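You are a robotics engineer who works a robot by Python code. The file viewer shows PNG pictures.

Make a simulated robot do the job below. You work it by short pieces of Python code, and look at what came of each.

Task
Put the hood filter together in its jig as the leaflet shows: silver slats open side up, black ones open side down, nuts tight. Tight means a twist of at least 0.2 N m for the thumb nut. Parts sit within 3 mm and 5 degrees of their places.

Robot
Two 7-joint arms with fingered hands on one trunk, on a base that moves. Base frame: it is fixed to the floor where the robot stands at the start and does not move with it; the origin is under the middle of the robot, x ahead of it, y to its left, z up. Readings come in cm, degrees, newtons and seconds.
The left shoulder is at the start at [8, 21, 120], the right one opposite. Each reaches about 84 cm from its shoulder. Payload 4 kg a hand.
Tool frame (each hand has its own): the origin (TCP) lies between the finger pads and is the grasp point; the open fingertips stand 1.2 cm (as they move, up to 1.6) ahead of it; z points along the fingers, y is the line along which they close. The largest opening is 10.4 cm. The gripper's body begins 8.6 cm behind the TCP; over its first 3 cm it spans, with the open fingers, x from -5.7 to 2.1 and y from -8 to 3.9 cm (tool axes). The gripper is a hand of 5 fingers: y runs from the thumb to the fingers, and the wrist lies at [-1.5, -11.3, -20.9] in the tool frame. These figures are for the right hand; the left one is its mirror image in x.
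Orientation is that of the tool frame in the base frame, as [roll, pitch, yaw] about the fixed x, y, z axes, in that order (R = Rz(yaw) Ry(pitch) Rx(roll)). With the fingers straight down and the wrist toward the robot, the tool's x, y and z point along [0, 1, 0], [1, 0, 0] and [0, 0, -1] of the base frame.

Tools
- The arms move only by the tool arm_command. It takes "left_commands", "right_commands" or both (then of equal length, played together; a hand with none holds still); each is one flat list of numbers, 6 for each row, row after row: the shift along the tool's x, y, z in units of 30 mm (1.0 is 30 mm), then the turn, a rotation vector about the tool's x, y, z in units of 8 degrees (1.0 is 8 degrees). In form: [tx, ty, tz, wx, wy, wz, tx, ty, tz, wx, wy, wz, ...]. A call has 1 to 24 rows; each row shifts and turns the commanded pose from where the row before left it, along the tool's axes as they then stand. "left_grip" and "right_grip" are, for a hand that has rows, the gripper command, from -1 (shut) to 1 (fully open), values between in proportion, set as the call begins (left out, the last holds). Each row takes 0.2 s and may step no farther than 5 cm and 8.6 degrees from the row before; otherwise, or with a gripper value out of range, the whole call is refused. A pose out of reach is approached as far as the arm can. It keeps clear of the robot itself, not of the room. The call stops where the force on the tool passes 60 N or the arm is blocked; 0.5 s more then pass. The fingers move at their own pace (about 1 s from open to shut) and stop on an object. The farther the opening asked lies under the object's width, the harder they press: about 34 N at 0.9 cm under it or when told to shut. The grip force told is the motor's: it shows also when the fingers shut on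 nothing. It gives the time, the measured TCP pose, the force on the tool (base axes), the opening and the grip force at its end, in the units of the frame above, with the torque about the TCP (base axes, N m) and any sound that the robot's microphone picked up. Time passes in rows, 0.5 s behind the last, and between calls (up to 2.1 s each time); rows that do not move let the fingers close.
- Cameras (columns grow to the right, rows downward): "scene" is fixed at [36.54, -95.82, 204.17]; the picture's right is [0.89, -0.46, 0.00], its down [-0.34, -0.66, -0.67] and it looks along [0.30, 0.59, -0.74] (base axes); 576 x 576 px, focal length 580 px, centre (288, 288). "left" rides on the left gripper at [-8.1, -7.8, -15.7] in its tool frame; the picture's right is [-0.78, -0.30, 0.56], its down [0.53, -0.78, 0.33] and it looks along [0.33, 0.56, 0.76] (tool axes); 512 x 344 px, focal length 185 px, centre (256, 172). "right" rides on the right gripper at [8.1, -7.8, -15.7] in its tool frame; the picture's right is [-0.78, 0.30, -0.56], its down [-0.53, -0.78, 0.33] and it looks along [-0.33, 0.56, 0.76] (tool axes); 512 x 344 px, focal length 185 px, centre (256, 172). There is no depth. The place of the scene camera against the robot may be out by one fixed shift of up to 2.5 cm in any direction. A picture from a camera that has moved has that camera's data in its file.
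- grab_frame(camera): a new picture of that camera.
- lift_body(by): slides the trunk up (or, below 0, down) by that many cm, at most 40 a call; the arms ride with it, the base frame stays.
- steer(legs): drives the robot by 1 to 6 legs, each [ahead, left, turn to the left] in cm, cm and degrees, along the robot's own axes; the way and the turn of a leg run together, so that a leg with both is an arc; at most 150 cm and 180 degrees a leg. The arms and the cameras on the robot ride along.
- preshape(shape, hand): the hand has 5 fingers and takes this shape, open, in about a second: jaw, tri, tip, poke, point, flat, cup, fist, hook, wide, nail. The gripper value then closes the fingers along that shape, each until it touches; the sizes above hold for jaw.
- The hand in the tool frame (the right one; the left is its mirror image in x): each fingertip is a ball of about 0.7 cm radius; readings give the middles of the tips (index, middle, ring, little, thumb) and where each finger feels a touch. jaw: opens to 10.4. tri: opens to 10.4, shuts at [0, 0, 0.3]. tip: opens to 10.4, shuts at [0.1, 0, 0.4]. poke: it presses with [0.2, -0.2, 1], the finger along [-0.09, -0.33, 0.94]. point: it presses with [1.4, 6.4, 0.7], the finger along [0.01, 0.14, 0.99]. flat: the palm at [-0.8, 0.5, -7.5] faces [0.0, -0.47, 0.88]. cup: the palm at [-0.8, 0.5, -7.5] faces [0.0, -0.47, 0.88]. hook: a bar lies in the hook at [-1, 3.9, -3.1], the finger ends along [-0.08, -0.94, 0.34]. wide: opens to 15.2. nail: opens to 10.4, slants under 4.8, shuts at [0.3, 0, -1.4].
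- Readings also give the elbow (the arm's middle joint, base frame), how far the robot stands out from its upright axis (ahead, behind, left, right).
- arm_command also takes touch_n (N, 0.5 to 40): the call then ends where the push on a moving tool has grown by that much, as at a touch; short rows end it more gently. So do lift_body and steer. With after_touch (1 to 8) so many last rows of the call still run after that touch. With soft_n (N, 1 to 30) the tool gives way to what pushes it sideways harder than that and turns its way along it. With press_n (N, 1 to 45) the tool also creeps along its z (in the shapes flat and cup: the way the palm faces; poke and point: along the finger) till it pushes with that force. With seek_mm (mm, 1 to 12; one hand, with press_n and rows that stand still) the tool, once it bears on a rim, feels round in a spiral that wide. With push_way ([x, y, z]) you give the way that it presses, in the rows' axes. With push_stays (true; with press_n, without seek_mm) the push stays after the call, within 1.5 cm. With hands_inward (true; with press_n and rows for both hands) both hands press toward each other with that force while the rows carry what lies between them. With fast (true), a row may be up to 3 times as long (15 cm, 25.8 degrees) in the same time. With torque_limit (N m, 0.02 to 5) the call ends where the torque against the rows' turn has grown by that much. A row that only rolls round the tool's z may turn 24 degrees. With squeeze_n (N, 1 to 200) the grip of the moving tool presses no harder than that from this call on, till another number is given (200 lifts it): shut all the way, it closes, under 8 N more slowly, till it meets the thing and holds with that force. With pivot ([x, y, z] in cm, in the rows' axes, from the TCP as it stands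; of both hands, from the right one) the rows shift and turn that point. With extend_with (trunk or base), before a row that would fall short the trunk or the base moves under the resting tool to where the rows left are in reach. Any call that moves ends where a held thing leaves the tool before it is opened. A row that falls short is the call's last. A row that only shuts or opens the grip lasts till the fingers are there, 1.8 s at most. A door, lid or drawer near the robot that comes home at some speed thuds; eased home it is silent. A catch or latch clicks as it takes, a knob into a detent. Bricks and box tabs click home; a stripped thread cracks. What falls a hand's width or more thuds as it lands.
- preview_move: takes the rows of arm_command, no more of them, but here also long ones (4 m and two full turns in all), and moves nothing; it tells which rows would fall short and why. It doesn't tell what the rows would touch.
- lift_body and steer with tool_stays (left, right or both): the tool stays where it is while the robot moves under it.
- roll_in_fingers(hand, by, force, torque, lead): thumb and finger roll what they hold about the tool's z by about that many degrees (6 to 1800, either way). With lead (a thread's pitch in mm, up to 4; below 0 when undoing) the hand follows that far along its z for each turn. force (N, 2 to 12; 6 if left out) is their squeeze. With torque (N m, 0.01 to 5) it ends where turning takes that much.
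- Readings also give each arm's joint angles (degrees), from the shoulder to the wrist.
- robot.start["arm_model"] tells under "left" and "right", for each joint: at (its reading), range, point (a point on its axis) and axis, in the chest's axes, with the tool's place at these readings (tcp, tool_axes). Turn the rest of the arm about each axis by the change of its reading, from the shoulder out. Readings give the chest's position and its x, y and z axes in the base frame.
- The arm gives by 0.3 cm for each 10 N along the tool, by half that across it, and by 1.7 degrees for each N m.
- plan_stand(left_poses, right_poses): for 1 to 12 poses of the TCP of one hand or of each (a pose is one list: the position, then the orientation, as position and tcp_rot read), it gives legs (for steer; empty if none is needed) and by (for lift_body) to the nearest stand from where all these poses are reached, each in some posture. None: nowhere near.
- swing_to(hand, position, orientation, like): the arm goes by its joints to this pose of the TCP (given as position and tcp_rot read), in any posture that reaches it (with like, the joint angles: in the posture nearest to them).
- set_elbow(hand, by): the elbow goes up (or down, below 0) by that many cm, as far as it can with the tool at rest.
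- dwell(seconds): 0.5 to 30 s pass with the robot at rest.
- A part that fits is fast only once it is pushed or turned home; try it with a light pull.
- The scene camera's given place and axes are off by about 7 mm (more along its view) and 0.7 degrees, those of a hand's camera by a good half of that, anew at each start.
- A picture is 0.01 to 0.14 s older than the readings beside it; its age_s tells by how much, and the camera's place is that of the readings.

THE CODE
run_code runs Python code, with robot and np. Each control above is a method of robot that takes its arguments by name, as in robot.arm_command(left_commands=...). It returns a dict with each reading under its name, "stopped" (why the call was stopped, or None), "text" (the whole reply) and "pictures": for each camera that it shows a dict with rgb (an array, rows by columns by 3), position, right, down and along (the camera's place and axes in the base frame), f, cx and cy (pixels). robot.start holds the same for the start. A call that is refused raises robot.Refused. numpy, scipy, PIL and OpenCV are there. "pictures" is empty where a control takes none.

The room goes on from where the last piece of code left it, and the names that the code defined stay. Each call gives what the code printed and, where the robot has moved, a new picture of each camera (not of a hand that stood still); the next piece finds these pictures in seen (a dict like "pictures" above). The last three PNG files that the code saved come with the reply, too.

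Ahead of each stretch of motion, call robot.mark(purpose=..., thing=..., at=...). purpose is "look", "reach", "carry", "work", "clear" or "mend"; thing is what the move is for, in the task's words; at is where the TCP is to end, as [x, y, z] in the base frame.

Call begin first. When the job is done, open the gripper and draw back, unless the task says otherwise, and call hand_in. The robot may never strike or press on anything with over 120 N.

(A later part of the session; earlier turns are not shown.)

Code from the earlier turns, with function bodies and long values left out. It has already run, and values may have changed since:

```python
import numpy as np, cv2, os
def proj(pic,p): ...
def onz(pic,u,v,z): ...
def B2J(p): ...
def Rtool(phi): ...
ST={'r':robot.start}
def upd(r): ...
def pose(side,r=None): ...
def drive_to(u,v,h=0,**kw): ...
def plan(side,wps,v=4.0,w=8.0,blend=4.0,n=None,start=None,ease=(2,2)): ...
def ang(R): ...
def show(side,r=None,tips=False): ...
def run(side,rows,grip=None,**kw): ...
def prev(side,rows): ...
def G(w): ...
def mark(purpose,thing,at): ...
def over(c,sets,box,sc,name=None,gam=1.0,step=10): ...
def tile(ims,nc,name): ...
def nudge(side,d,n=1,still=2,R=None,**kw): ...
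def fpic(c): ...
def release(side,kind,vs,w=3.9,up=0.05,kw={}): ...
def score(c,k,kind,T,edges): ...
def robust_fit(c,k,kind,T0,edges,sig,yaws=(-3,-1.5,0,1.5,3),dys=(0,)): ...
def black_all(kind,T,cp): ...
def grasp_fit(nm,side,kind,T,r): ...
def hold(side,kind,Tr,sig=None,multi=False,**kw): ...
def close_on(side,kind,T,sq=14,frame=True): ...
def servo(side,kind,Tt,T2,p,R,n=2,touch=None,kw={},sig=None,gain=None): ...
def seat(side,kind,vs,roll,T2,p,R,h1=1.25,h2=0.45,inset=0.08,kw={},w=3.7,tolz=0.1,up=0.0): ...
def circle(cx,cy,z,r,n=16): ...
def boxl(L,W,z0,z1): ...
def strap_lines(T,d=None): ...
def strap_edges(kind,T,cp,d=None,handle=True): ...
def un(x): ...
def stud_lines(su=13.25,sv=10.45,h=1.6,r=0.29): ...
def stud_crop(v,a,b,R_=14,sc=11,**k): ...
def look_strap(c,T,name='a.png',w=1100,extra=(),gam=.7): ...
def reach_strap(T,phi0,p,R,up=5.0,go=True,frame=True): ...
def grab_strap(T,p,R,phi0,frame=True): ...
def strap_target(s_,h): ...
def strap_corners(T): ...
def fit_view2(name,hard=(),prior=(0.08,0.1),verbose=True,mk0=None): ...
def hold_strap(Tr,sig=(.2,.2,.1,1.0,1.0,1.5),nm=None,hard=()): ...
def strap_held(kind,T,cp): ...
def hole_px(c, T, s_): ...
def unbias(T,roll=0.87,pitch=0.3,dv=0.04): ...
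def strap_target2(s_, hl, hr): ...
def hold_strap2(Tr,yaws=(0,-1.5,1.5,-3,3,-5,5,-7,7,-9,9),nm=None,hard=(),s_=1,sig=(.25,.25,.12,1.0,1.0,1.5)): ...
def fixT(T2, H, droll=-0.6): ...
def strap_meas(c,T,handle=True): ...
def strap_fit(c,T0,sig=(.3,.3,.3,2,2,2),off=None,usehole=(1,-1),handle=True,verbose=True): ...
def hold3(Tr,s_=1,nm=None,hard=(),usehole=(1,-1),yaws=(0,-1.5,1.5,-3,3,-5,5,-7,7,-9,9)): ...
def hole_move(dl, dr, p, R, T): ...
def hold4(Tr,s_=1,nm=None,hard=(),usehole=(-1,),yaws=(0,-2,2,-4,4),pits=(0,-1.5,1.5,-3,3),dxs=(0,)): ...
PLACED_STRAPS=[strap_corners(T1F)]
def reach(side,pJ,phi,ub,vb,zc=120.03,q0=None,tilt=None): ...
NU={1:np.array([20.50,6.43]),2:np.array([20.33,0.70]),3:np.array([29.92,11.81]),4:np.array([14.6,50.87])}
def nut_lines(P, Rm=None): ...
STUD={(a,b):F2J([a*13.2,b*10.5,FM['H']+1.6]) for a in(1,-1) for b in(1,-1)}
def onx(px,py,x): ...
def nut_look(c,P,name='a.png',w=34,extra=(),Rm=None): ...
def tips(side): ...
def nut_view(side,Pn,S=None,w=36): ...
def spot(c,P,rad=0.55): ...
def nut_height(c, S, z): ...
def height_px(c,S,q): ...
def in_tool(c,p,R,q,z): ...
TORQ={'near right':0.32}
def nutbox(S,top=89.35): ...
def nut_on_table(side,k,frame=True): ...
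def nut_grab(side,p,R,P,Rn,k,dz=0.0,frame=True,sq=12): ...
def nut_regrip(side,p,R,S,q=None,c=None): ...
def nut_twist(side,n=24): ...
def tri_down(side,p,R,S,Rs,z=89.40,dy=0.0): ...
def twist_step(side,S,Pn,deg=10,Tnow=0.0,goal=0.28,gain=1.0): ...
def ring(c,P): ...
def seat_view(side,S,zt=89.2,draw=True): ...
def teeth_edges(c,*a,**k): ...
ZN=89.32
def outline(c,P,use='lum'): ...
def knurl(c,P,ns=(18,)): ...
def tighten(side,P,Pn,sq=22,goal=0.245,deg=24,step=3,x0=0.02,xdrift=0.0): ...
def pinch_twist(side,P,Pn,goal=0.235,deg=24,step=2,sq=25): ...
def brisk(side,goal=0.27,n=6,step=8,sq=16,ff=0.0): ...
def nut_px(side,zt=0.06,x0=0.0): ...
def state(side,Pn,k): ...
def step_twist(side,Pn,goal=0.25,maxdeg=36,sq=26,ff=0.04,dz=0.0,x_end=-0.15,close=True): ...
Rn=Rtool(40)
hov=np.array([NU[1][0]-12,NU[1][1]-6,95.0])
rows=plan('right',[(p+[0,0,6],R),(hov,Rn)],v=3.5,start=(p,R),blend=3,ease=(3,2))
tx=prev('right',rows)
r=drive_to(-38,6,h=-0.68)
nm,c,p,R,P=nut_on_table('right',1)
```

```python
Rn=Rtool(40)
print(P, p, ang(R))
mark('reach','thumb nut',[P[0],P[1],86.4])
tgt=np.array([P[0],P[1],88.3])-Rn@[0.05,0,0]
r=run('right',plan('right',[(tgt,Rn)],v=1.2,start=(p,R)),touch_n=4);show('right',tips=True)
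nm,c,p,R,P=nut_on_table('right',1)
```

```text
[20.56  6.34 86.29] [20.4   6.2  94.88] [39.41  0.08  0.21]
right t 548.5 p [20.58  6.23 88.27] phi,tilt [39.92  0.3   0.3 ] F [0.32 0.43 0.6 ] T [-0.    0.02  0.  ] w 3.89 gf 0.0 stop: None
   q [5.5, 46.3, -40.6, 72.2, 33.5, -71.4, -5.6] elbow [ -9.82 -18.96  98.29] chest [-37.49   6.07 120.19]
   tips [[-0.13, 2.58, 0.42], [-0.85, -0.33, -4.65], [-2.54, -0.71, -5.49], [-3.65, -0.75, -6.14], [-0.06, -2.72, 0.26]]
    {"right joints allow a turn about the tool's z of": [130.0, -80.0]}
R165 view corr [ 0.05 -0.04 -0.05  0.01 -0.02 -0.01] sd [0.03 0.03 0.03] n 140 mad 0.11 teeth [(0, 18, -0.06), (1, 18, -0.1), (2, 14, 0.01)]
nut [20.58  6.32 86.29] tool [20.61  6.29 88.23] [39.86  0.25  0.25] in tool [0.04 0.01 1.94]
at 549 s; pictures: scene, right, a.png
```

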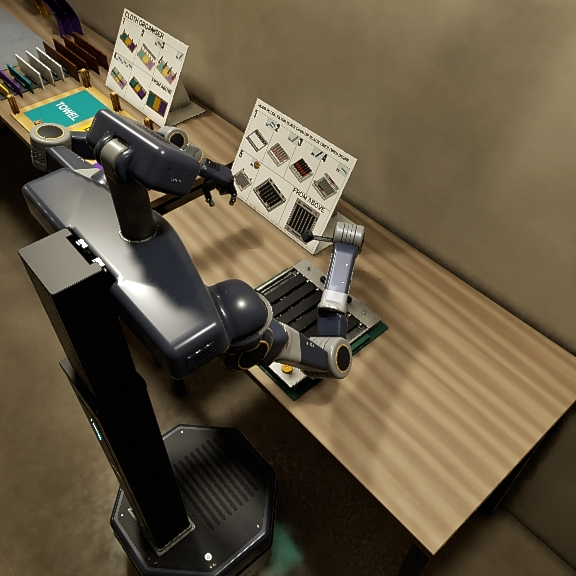

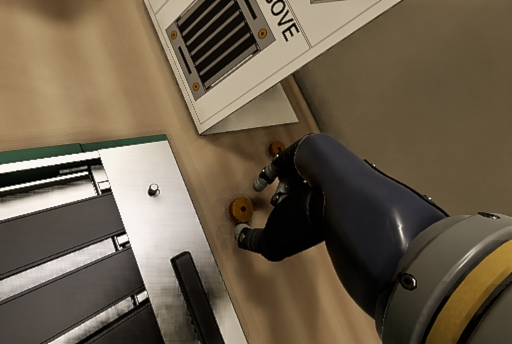

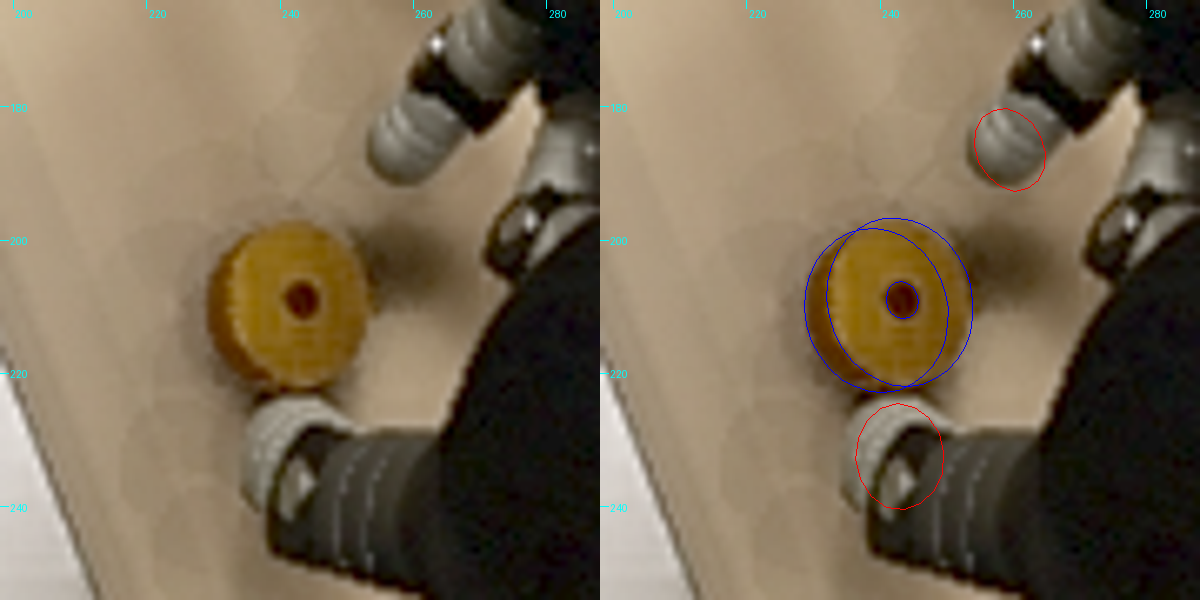

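```python
nm,c,p,R,Pn=nut_grab('right',p,R,P,Rn,1)
```

```text
right t 549.8 p [20.55  6.37 86.46] phi,tilt [39.82 -0.2  -0.3 ] F [-1.02  0.06  0.  ] T [-0.   -0.04  0.01] w 3.89 gf 0.1 stop: None
   q [5.6, 44.4, -41.0, 71.4, 32.4, -68.6, -6.5] elbow [-10.72 -18.86  97.45] chest [-37.49   6.06 120.19]
   tips [[-0.13, 2.58, 0.42], [-0.85, -0.33, -4.65], [-2.54, -0.71, -5.49], [-3.65, -0.75, -6.14], [-0.06, -2.72, 0.26]]
    {"right joints allow a turn about the tool's z of": [120.0, -70.0]}
right t 551.5 p [20.63  6.23 86.55] phi,tilt [39.82 -0.2  -0.3 ] F [-0.04  1.04 -0.1 ] T [ 0.02 -0.01 -0.01] w 2.25 gf 11.6 stop: None
   q [5.7, 44.3, -41.0, 71.5, 32.4, -68.7, -6.5] elbow [-10.72 -18.86  97.45] chest [-37.49   6.07 120.19]
   tips [[0.07, 1.73, 0.39], [-0.81, -0.37, -5.35], [-2.51, -0.66, -6.13], [-3.55, -0.85, -6.73], [0.0, -1.68, 0.26]]
    {'left_mean force': [0.14, 0.06, 0.09], 'right_mean force': [0.01, -0.06, 0.02], 'right_touch': [[0.21, 1.26, 0.41], None, None, None, [-0.02, -1.26, 0.3]], "right joints allow a turn about the tool's z of": [120.0, -70.0]}
R166 view corr [ 0.02  0.04 -0.1   0.03 -0.01 -0.03] sd [0.03 0.02 0.02] n 158 mad 0.15 teeth [(0, 24, -0.16), (1, 23, -0.08), (2, 17, -0.0)]
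nut [20.74  6.37 86.29] tool [20.76  6.22 86.49] [39.82 -0.28 -0.07] in tool [0.13 0.08 0.2 ]
at 552 s; pictures: scene, right, a.png
```

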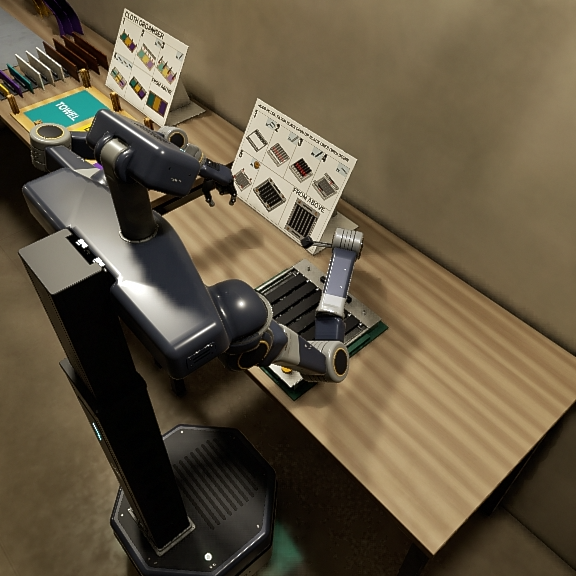

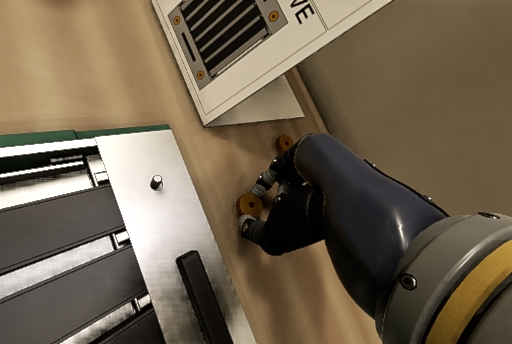

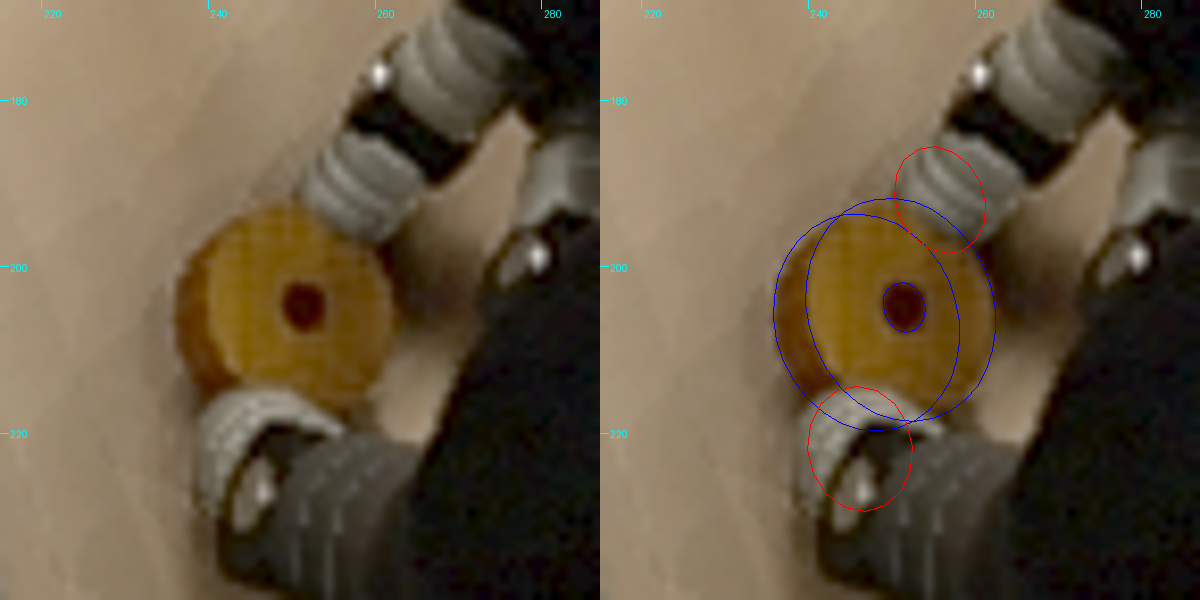

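```python
S=STUD[1,1].copy();Rs=Rtool(55)
tgt=S+[0,0,2.2]-Rs@Pn
mark('carry','thumb nut',S+[0,0,0.7])
rows=plan('right',[(np.array([p[0],p[1],92.6]),Rtool(43)),(tgt+[0,0,1.0],Rs),(tgt,Rs)],v=1.6,w=5,start=(p,R),blend=2.0,ease=(3,3))
print(len(rows),prev('right',rows))
r=run('right',rows,touch_n=None) if False else run('right',rows)
show('right',tips=True)
nm,c,p,R,Pn,P=nut_view('right',Pn,S)
```

```text
13 every row is in reach
right fingertips at the last pose, as now bent (base frame): [[93.5, 4.1, 91.1], [93.6, 1.9, 96.8], [95.1, 1.0, 97.7], [96.1, 0.5, 98.3], [92.4, 0.9, 91.3]]
right t 554.5 p [12.54 10.49 91.56] phi,tilt [55.42  0.1  -0.1 ] F [-0.1  -0.39 -0.8 ] T [ 0.02  0.   -0.01] w 2.27 gf 12.4 stop: None
   q [5.1, 43.8, -43.5, 86.2, 39.0, -80.6, -10.2] elbow [-10.68 -18.58  97.49] chest [-37.5    6.07 120.2 ]
   tips [[-0.05, 1.71, 0.4], [-0.82, -0.31, -5.81], [-2.53, -0.47, -6.48], [-3.59, -0.5, -7.13], [-0.04, -1.78, 0.2]]
    {'right_touch': [[0.0, 1.26, 0.3], None, None, None, [0.04, -1.24, 0.37]], "right joints allow a turn about the tool's z of": [100.0, -110.0]}
R167 view corr [-0.07 -0.09 -0.11 -0.04  0.05  0.  ] sd [0.04 0.03 0.04] n 207 mad 0.18 teeth [(0, 12, -0.25), (1, 13, -0.21), (2, 12, -0.07)]
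tool [12.56 10.52 91.5 ] [55.45  0.14 -0.04] nut in tool [0.12 0.06 0.2 ] nut top [12.5  10.64 91.31] ('rel. stud top', array([-0.3 ,  0.01,  2.13]))
at 555 s; pictures: scene, right, a.png
```

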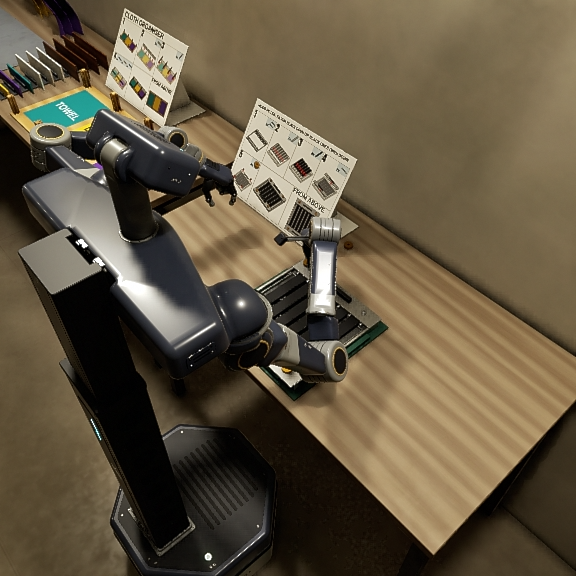

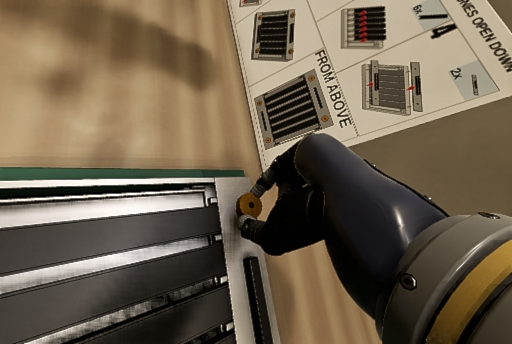

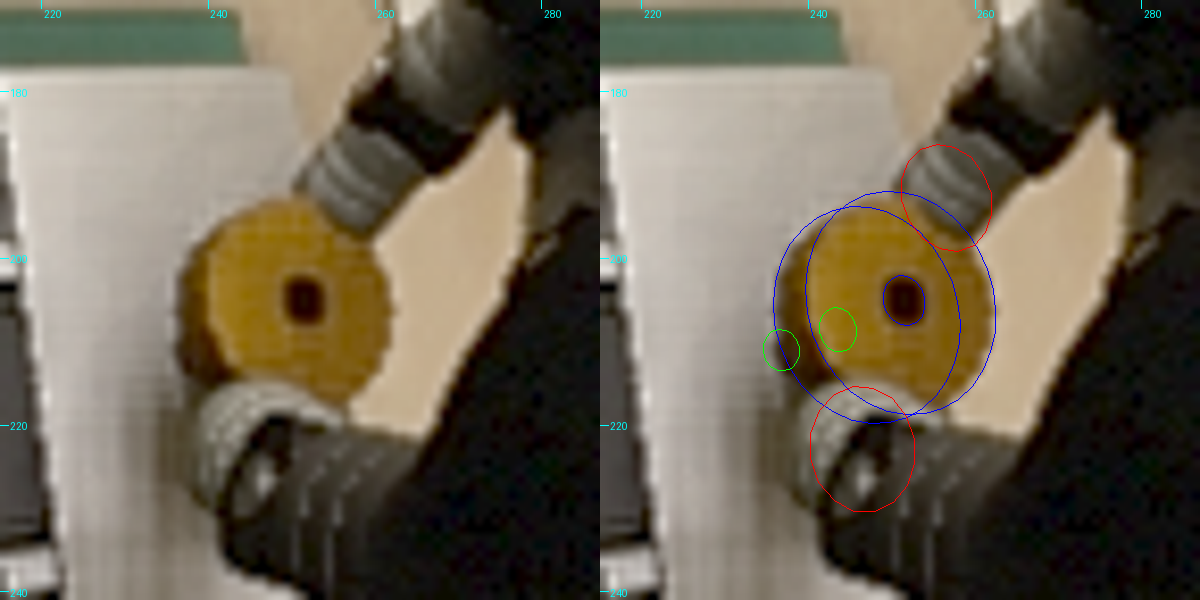

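```python
ims=[]
for n_ in ['R165','R166']:
    cc=fit_view2(n_,hard=PLACED_STRAPS,verbose=False);q=proj(cc,S).astype(int);w=14;b=(q[0]-w,q[1]-w,q[0]+w,q[1]+w)
    ims+= [over(cc,[],b,500/(2*w),gam=.8,step=5),over(cc,[(stud_lines(13.2,10.5),(0,255,0))],b,500/(2*w),gam=.8,step=5)]
tile(ims,2,'a.png')
```

```text
at 555 s; pictures: a.png
```

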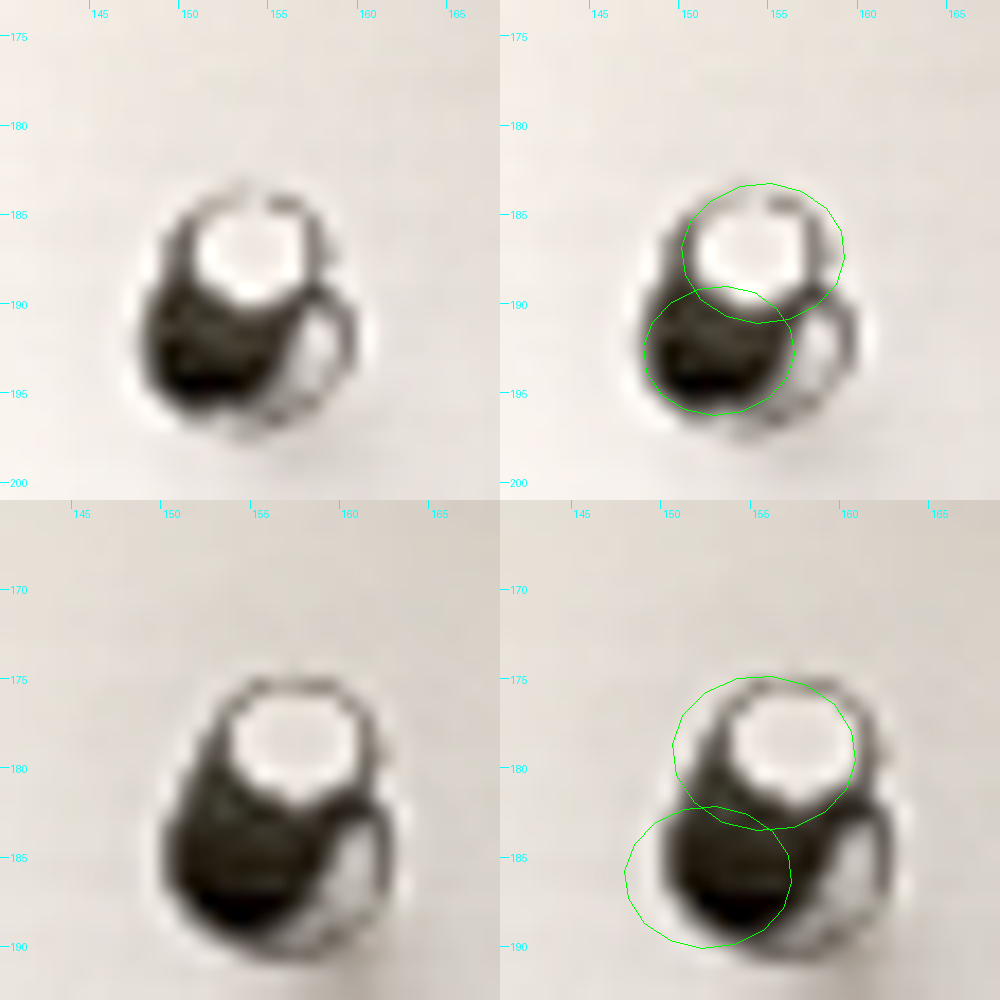

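```python
S[0]=12.83
d=S+[0,0,1.55]-P;print(d)
r=nudge('right',d,n=3,still=0,touch_n=2.5);show('right')
nm,c,p,R,Pn,P=nut_view('right',Pn,S)
```

```text
[ 0.33 -0.01 -0.58]
right t 555.5 p [12.9  10.46 90.96] phi,tilt [55.52  0.2  -0.2 ] F [-0.21  0.37 -0.5 ] T [-0.03 -0.   -0.01] w 2.27 gf 11.9 stop: None
   q [5.1, 43.6, -43.5, 85.1, 39.0, -79.7, -11.0] elbow [-10.82 -18.62  97.53] chest [-37.5    6.07 120.2 ]
    {'right_touch': [[0.09, 1.35, 0.32], None, None, None, [0.01, -1.22, 0.25]], "right joints allow a turn about the tool's z of": [100.0, -110.0]}
R168 view corr [-0.09  0.01 -0.11  0.02  0.05  0.04] sd [0.04 0.03 0.04] n 200 mad 0.18 teeth [(0, 10, -0.28), (1, 10, -0.22), (2, 12, -0.13)]
tool [12.92 10.46 90.97] [55.46  0.24 -0.01] nut in tool [0.12 0.06 0.2 ] nut top [12.85 10.58 90.78] ('rel. stud top', array([ 0.02, -0.04,  1.6 ]))
at 555 s; pictures: scene, right, a.png
```

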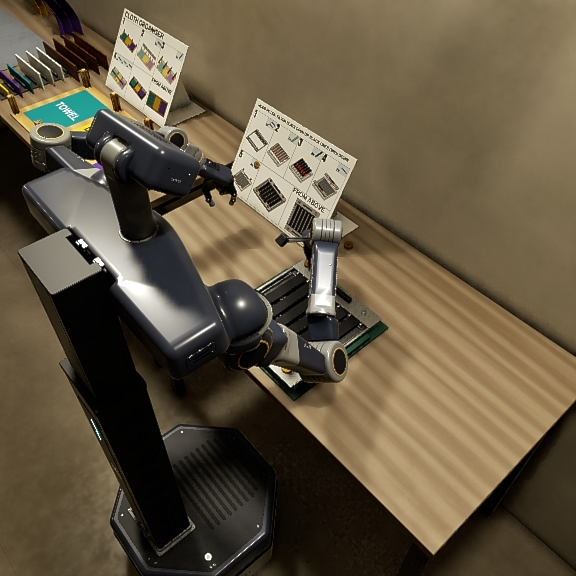

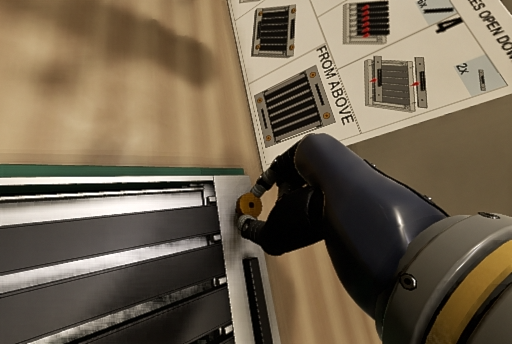

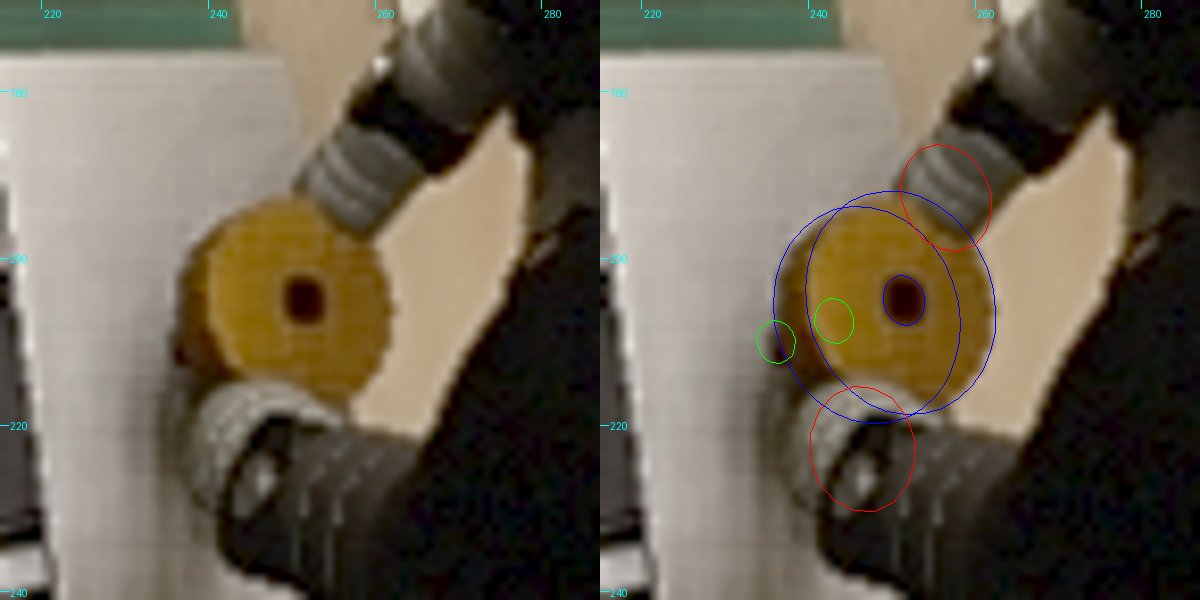

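```python
d=S+[0,0,0.45]-P;d[:2]*=0.8;print(d)
r=nudge('right',d,n=7,still=0,touch_n=2.5);show('right',tips=True)
nm,c,p,R,Pn,P=nut_view('right',Pn,S)
```

```text
[-0.02  0.03 -1.15]
right t 557.2 p [12.99 10.47 89.84] phi,tilt [55.52  0.2  -0.2 ] F [-0.14  0.24 -1.5 ] T [-0.01 -0.02  0.  ] w 2.27 gf 12.1 stop: None
   q [5.2, 42.5, -43.9, 84.4, 38.4, -78.2, -11.7] elbow [-11.33 -18.86  96.51] chest [-37.52   6.08 120.2 ]
   tips [[-0.02, 1.69, 0.21], [-0.82, -0.31, -5.81], [-2.53, -0.47, -6.48], [-3.59, -0.5, -7.13], [0.05, -1.71, 0.39]]
    {'right_touch': [[0.1, 1.33, 0.27], None, None, None, [-0.01, -1.32, 0.29]], "right joints allow a turn about the tool's z of": [170.0, -100.0]}
R169 view corr [ 0.   -0.   -0.16 -0.    0.01  0.04] sd [0.04 0.03 0.03] n 211 mad 0.17 teeth [(0, 14, -0.33), (1, 15, -0.16), (2, 15, 0.02)]
tool [12.93 10.52 89.85] [55.41  0.09 -0.06] nut in tool [0.12 0.08 0.2 ] nut top [12.88 10.66 89.66] ('rel. stud top', array([0.05, 0.03, 0.48]))
at 557 s; pictures: scene, right, a.png
```

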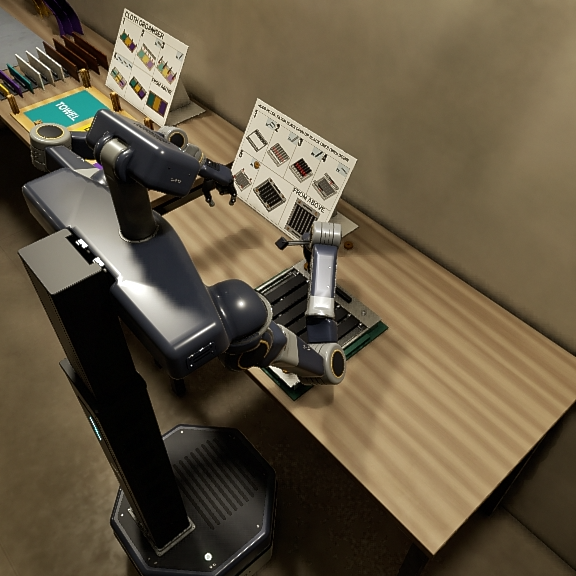

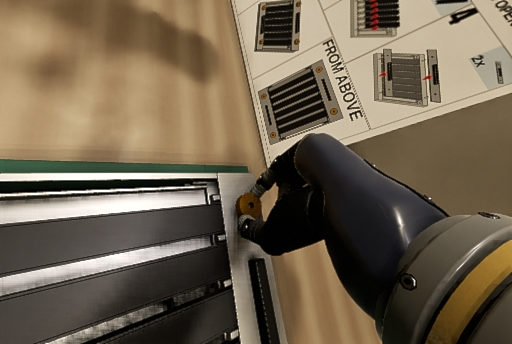

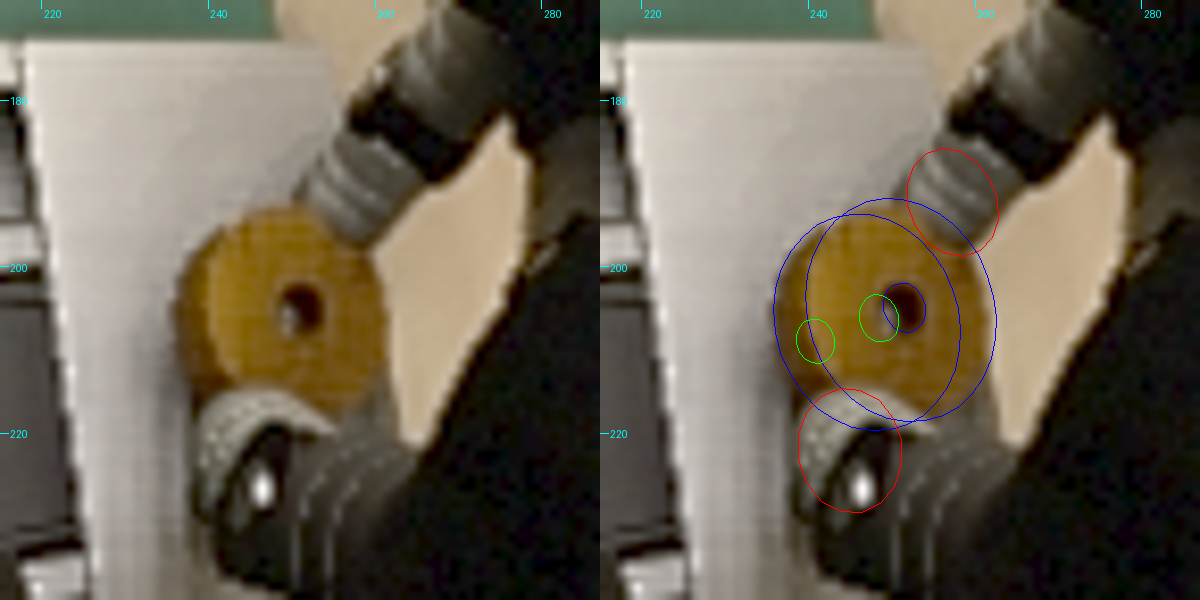

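```python
mark('work','thumb nut',[S[0],S[1],89.4])
r=upd(robot.roll_in_fingers(hand='right',by=1400,force=7,torque=0.07,lead=1.0));show('right',tips=True)
print(r['text'][:600])
nm,c,p,R,P,Pn=seat_view('right',S,ZN)
```

```text
right t 608.7 p [12.93 10.42 89.5 ] phi,tilt [55.42  0.2  -0.1 ] F [ 0.61 -0.06  0.5 ] T [0.01 0.03 0.02] w 3.11 gf 0.1 stop: the twist at the wrist rose to the torque asked for
   q [5.2, 42.1, -43.9, 84.2, 38.3, -77.7, -12.0] elbow [-11.19 -18.71  97.13] chest [-37.51   6.07 120.2 ]
   tips [[-0.03, 2.07, 0.43], [-0.8, -0.36, -5.09], [-2.53, -0.59, -5.86], [-3.59, -0.64, -6.49], [0.16, -2.16, 0.29]]
    {'fingers rolled': 1173.0, 'strokes': 26}
t: 608.7
left_position: [79.79, 31.56, 95.74]
left_tcp_rot: [-179.9, 0.4, 69.3]
left_wrist_force: [0.3, 0.8, 0.4]
left_wrist_torque: [-0.01, 0.0, 0.01]
left_grip_width: 3.82
left_gripper_force: 0.1
left_shape: tip
left_fingertips: [[0.02, 2.68, 0.43], [0.79, -0.37, -4.73], [2.52, -0.73, -5.57], [3.57, -0.84, -6.06], [0.01, -2.7, 0.26]]
left_joint angles: [88.2, 95.1, -101.6, 98.1, 114.8, -45.8, -35.9]
left_elbow: [40.11, 36.45, 123.13]
right_position: [93.29, 2.5, 89.5]
right_tcp_rot: [-179.8, 0.1, 160.1]
right_wrist_force: [0.6, 0.1, 0.5]
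right_wrist_torque: [0.0, 0.03, 0.02]
right_grip_width
R170 tool [13.   10.52 89.52] [55.46  0.09 -0.13] nut [12.78 10.65 89.32] vs stud [-0.05  0.02] in tool [ 0.25 -0.02  0.2 ]
at 609 s; pictures: scene, right, a.png
```

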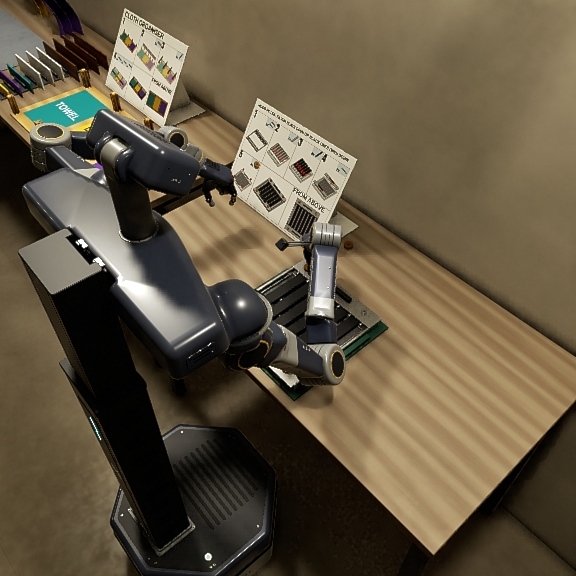

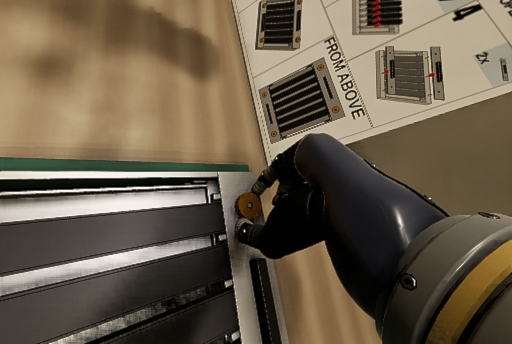

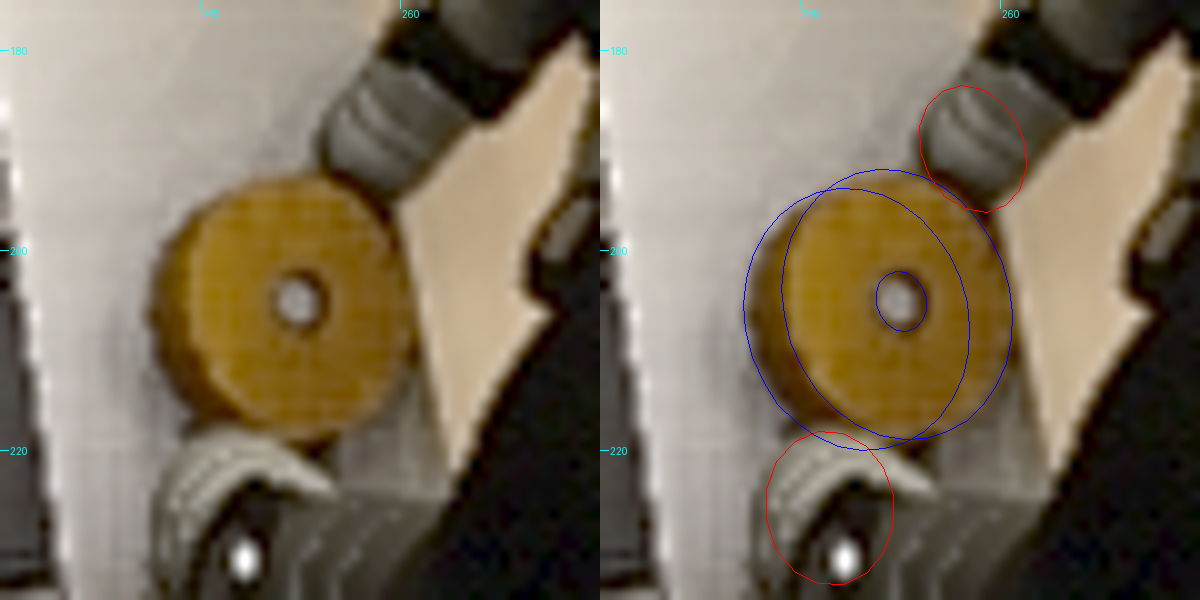

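```python
print(knurl(c,P,(20,)))
r=run('right',np.tile([Pn[0]/6,(Pn[1]+0.05)/6,0.13/6,0,0,0],(2,1)),grip=G(3.5));show('right',tips=True)
nm,c,p,R,P,Pn=seat_view('right',P,ZN);print(knurl(c,P,(20,)))
```

```text
{20: (0.009, 12.1, 0.004, 104)}
right t 609.5 p [12.79 10.66 89.47] phi,tilt [55.42  0.2  -0.1 ] F [0.47 0.6  0.2 ] T [-0.01  0.02  0.  ] w 3.62 gf 0.1 stop: None
   q [5.1, 41.8, -44.1, 84.4, 37.9, -77.6, -11.7] elbow [-11.48 -18.5   96.69] chest [-37.51   6.07 120.2 ]
   tips [[-0.04, 2.41, 0.45], [-0.92, -0.43, -4.78], [-2.35, -0.73, -5.55], [-3.6, -0.77, -6.25], [0.03, -2.49, 0.35]]
    {"right joints allow a turn about the tool's z of": [170.0, -100.0]}
R171 tool [12.8  10.68 89.41] [55.43  0.09 -0.14] nut [12.78 10.63 89.32] vs stud [ 0.   -0.02] in tool [-0.01 -0.05  0.09]
{20: (0.009, 15.7, 0.004, 87)}
at 610 s; pictures: scene, right, a.png
```

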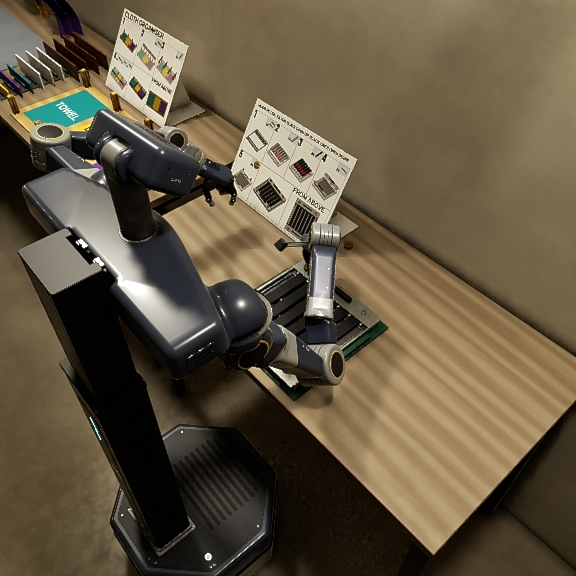

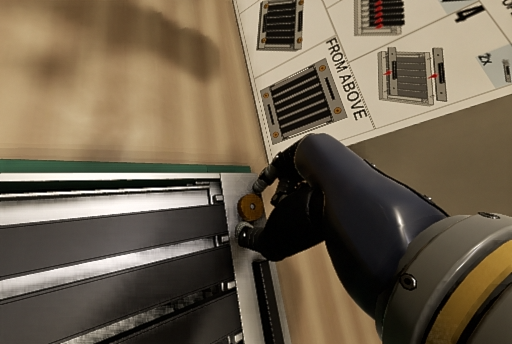

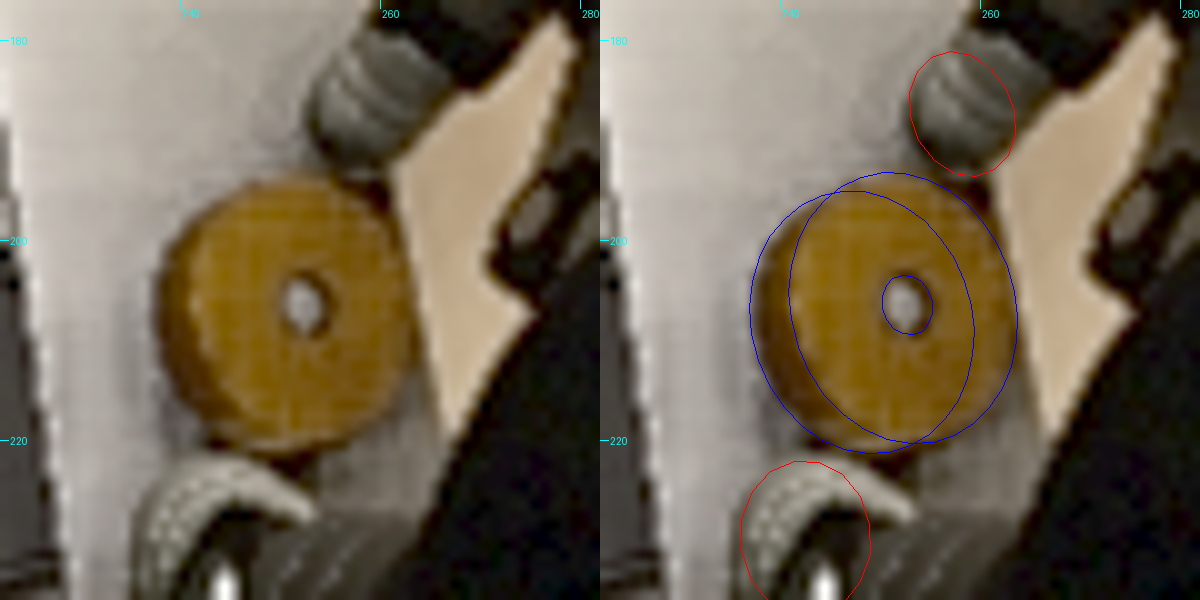

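```python
print(prev('right',np.tile([0,0,0,0,0,6/8],(9,1))))
ok=step_twist('right',Pn,goal=0.25,maxdeg=54,sq=26,dz=0.05);print(ok);show('right',tips=True)
if ok:
    TORQ['far left']=ST['r']['right_wrist_torque'][2]
    r=run('right',np.zeros((2,6)),grip=G(3.8));show('right',tips=True)
```

```text
every row is in reach
right fingertips at the last pose, as now bent (base frame): [[95.3, 3.4, 89.0], [92.9, 1.8, 94.1], [93.0, 0.2, 95.0], [93.2, -0.9, 95.6], [90.6, 2.0, 89.1]]
t 611.7 phi 55.4 T 0.01 Ftool [-1.6 -0.5  0. ] gf 25.5 nut [-0.07  0.09] index [0.11 1.65 0.29] thumb [ 0.09 -1.63  0.24] knurl (0.013, 14.4, 0.004, 74) 
t 612.7 phi 49.5 T 0.09 Ftool [-0.3 -0.6 -0.5] gf 26.1 nut [-0.12  0.05] index [0.14 1.65 0.3 ] thumb [-0.25 -1.7   0.26] knurl (0.009, 13.5, 0.003, 94) 
t 613.8 phi 43.7 T 0.15 Ftool [-1.1 -2.   1.4] gf 25.8 nut [-0.16  0.02] index [-0.01  1.69  0.32] thumb [-0.13 -1.71  0.21] knurl (0.008, 7.1, 0.003, 103) 
t 614.6 phi 37.5 T 0.20 Ftool [ 0.3 -2.   0.4] gf 26.0 nut [-0.11  0.03] index [-0.01  1.69  0.32] thumb [-0.13 -1.71  0.21] knurl (0.012, 18.0, 0.003, 103) 
t 615.4 phi 31.6 T 0.16 Ftool [ 2.7 -0.4  0.2] gf 26.2 nut [-0.38  0.  ] index [-0.01  1.69  0.32] thumb [ 0.47 -1.57  0.19] knurl (0.01, 15.5, 0.004, 67) 
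t 616.3 phi 25.6 T 0.22 Ftool [ 2.   0.5 -0.2] gf 26.0 nut [-0.5   0.09] index [-0.01  1.69  0.32] thumb [ 0.15 -1.62  0.25] knurl (0.012, 16.3, 0.005, 66) 
off centre
False
right t 616.3 p [12.81 10.87 89.43] phi,tilt [25.62 -0.1   0.  ] F [-0.39  2.07  0.2 ] T [ 0.07 -0.03  0.22] w 1.93 gf 26.0 stop: None
   q [-0.4, 38.3, -45.3, 90.1, 13.8, -81.8, 23.4] elbow [-12.96 -16.64  95.73] chest [-37.51   6.22 120.1 ]
   tips [[-0.01, 1.69, 0.32], [-0.94, -0.26, -5.76], [-2.53, -0.54, -6.58], [-3.72, -0.62, -7.09], [0.15, -1.62, 0.25]]
    {'right_touch': [[-0.05, 1.23, 0.36], None, None, None, [0.13, -1.12, 0.17]], "right joints allow a turn about the tool's z of": [140.0, -130.0]}
at 616 s; pictures: scene, right, a.png
```

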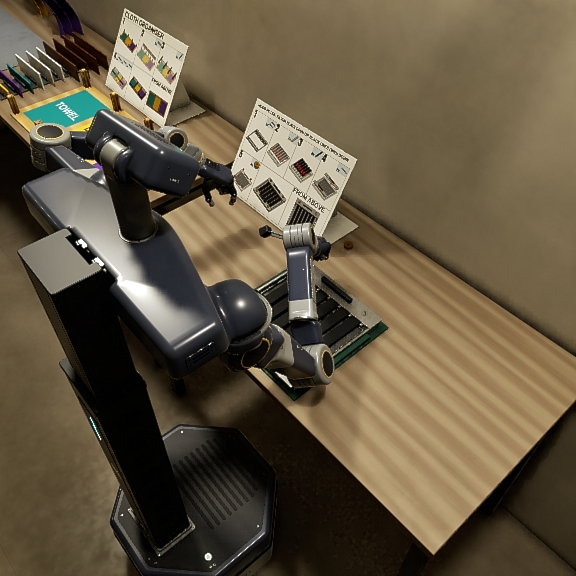

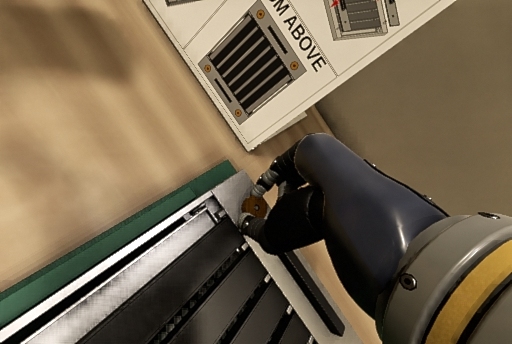

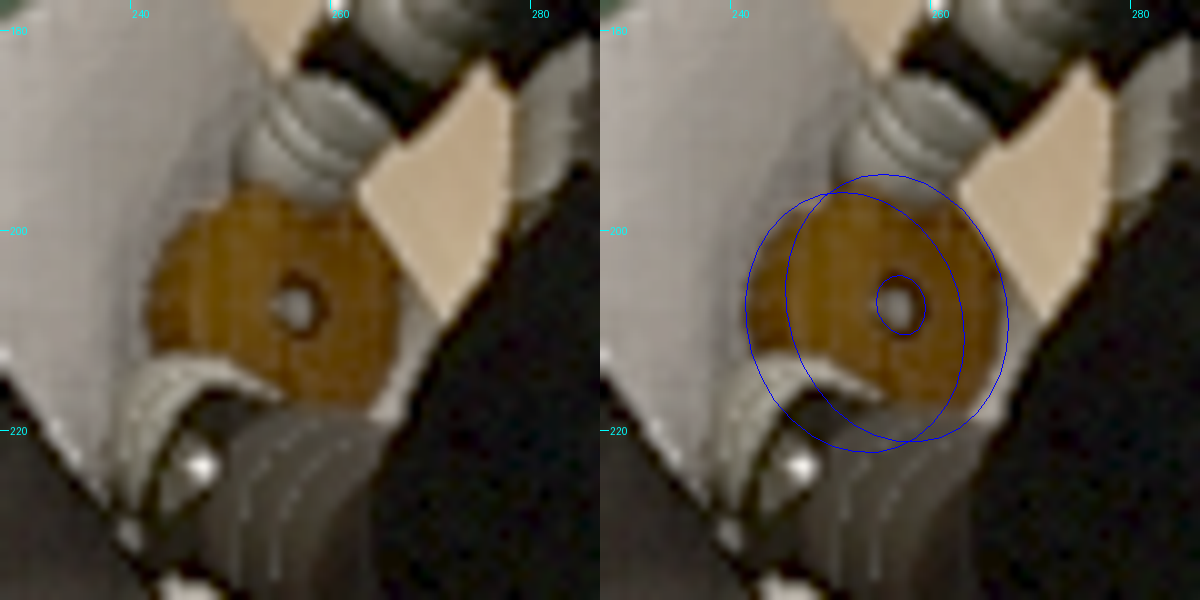

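```python
r=run('right',np.vstack([np.zeros((1,6)),np.tile([0,0,0,0,0,-6/8],(4,1))]),grip=G(3.6));show('right',tips=True)
nm,c,p,R,P,Pn=seat_view('right',P,ZN);print(knurl(c,P,(20,)))
```

```text
right t 618.6 p [12.7  10.56 89.26] phi,tilt [49.22  0.2  -0.1 ] F [ 0.24  0.14 -0.6 ] T [-0.02  0.03 -0.01] w 3.75 gf 0.0 stop: None
   q [4.7, 40.7, -44.7, 86.4, 32.9, -77.7, -4.4] elbow [-12.09 -18.44  96.18] chest [-37.52   6.11 120.11]
   tips [[0.04, 2.5, 0.42], [-0.97, -0.4, -4.76], [-2.42, -0.68, -5.58], [-3.54, -0.8, -6.04], [-0.02, -2.58, 0.3]]
    {"right joints allow a turn about the tool's z of": [100.0, -110.0]}
R178 tool [12.8  10.74 89.52] [49.45 -0.01 -0.19] nut [13.16 10.55 89.32] vs stud [ 0.38 -0.08] in tool [-0.39  0.09  0.2 ]
{20: (0.011, 15.6, 0.004, 118)}
at 619 s; pictures: scene, right, a.png
```

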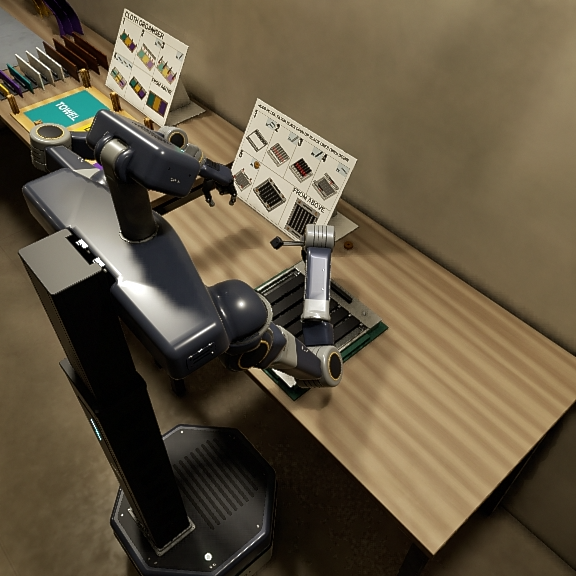

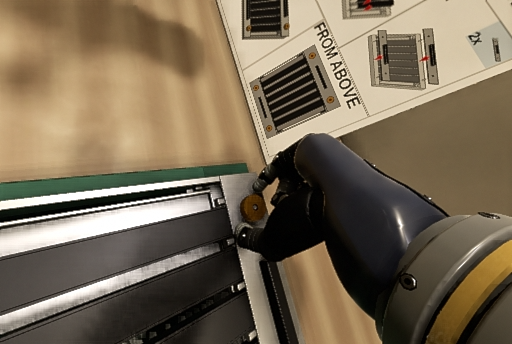

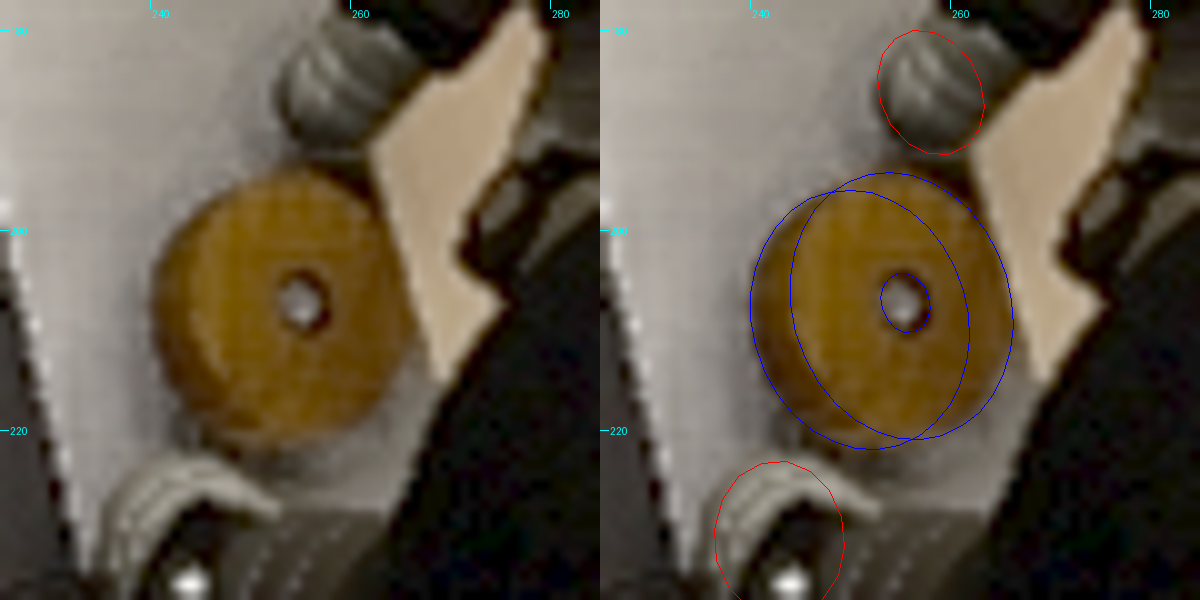

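```python
nm,c,p,R,Pn,k=nut_px('right',zt=0.0,x0=-0.3);print(Pn,k)
Pn[1]=-0.05+ (Pn[1]+0.05)*0.5
ok=step_twist('right',Pn,goal=0.25,maxdeg=30,sq=28,dz=-0.02,ff=0.01,x_end=-0.05);print(ok);show('right',tips=True)
if ok:
    TORQ['far left']=ST['r']['right_wrist_torque'][2]
    r=run('right',np.zeros((2,6)),grip=G(3.8));show('right',tips=True)
```

```text
[-0.29 -0.01 -0.  ] (0.011, 17.4, 0.004, 111)
t 620.7 phi 49.1 T -0.02 Ftool [ 0.4 -1.7  0.7] gf 27.7 nut [0.   0.01] index [0.08 1.63 0.34] thumb [-0.09 -1.73  0.22] knurl (0.005, 16.2, 0.003, 74) 
t 621.8 phi 43.4 T 0.08 Ftool [ 0.6 -2.2  0.4] gf 26.1 nut [-0.09 -0.01] index [0.06 1.55 0.25] thumb [-0.26 -1.7   0.21] knurl (0.014, 16.4, 0.004, 102) 
t 622.8 phi 37.5 T 0.16 Ftool [ 2.6 -3.5  0.3] gf 25.0 nut [-0.08 -0.01] index [0.14 1.62 0.39] thumb [-0.22 -1.73  0.24] knurl (0.011, 18.0, 0.004, 113) 
t 623.6 phi 31.8 T 0.23 Ftool [ 0.2 -1.1 -0.8] gf 26.1 nut [-0.13 -0.03] index [0.22 1.61 0.41] thumb [-0.22 -1.73  0.24] knurl (0.011, 15.1, 0.003, 114) 
t 624.7 phi 26.0 T 0.03 Ftool [-9.9 -4.4  0.6] gf 26.5 nut [-0.47  0.1 ] index [0.09 1.   0.23] thumb [ 0.69 -1.33  0.1 ] knurl (0.024, 5.9, 0.021, 7) STOP stopped in row 3 (right hand): the torque grew by the amount asked; th
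off centre
False
right t 624.7 p [13.33  9.62 89.4 ] phi,tilt [26.02  0.4  -0.3 ] F [  0.36 -10.85  -0.5 ] T [-0.02 -0.03  0.03] w 1.61 gf 26.5 stop: stopped in row 3 (right hand): the torque grew by the amount asked; the commanded pose is now the measured one
   q [0.0, 38.4, -43.8, 89.5, 14.5, -82.1, 20.8] elbow [-12.86 -17.12  95.93] chest [-37.5    5.89 120.09]
   tips [[0.09, 1.0, 0.23], [-0.75, -0.27, -5.94], [-2.44, -0.39, -6.57], [-3.72, -0.58, -6.95], [0.69, -1.33, 0.1]]
    {'right_touch': [[0.21, 0.88, 0.16], None, None, None, [0.66, -1.06, 0.11]], "right joints allow a turn about the tool's z of": [80.0, -130.0], 'stopped in row 3 (right hand)': 'the torque grew by the amount asked; the commanded pose is now the measured one'}
at 625 s; pictures: scene, right, a.png
```

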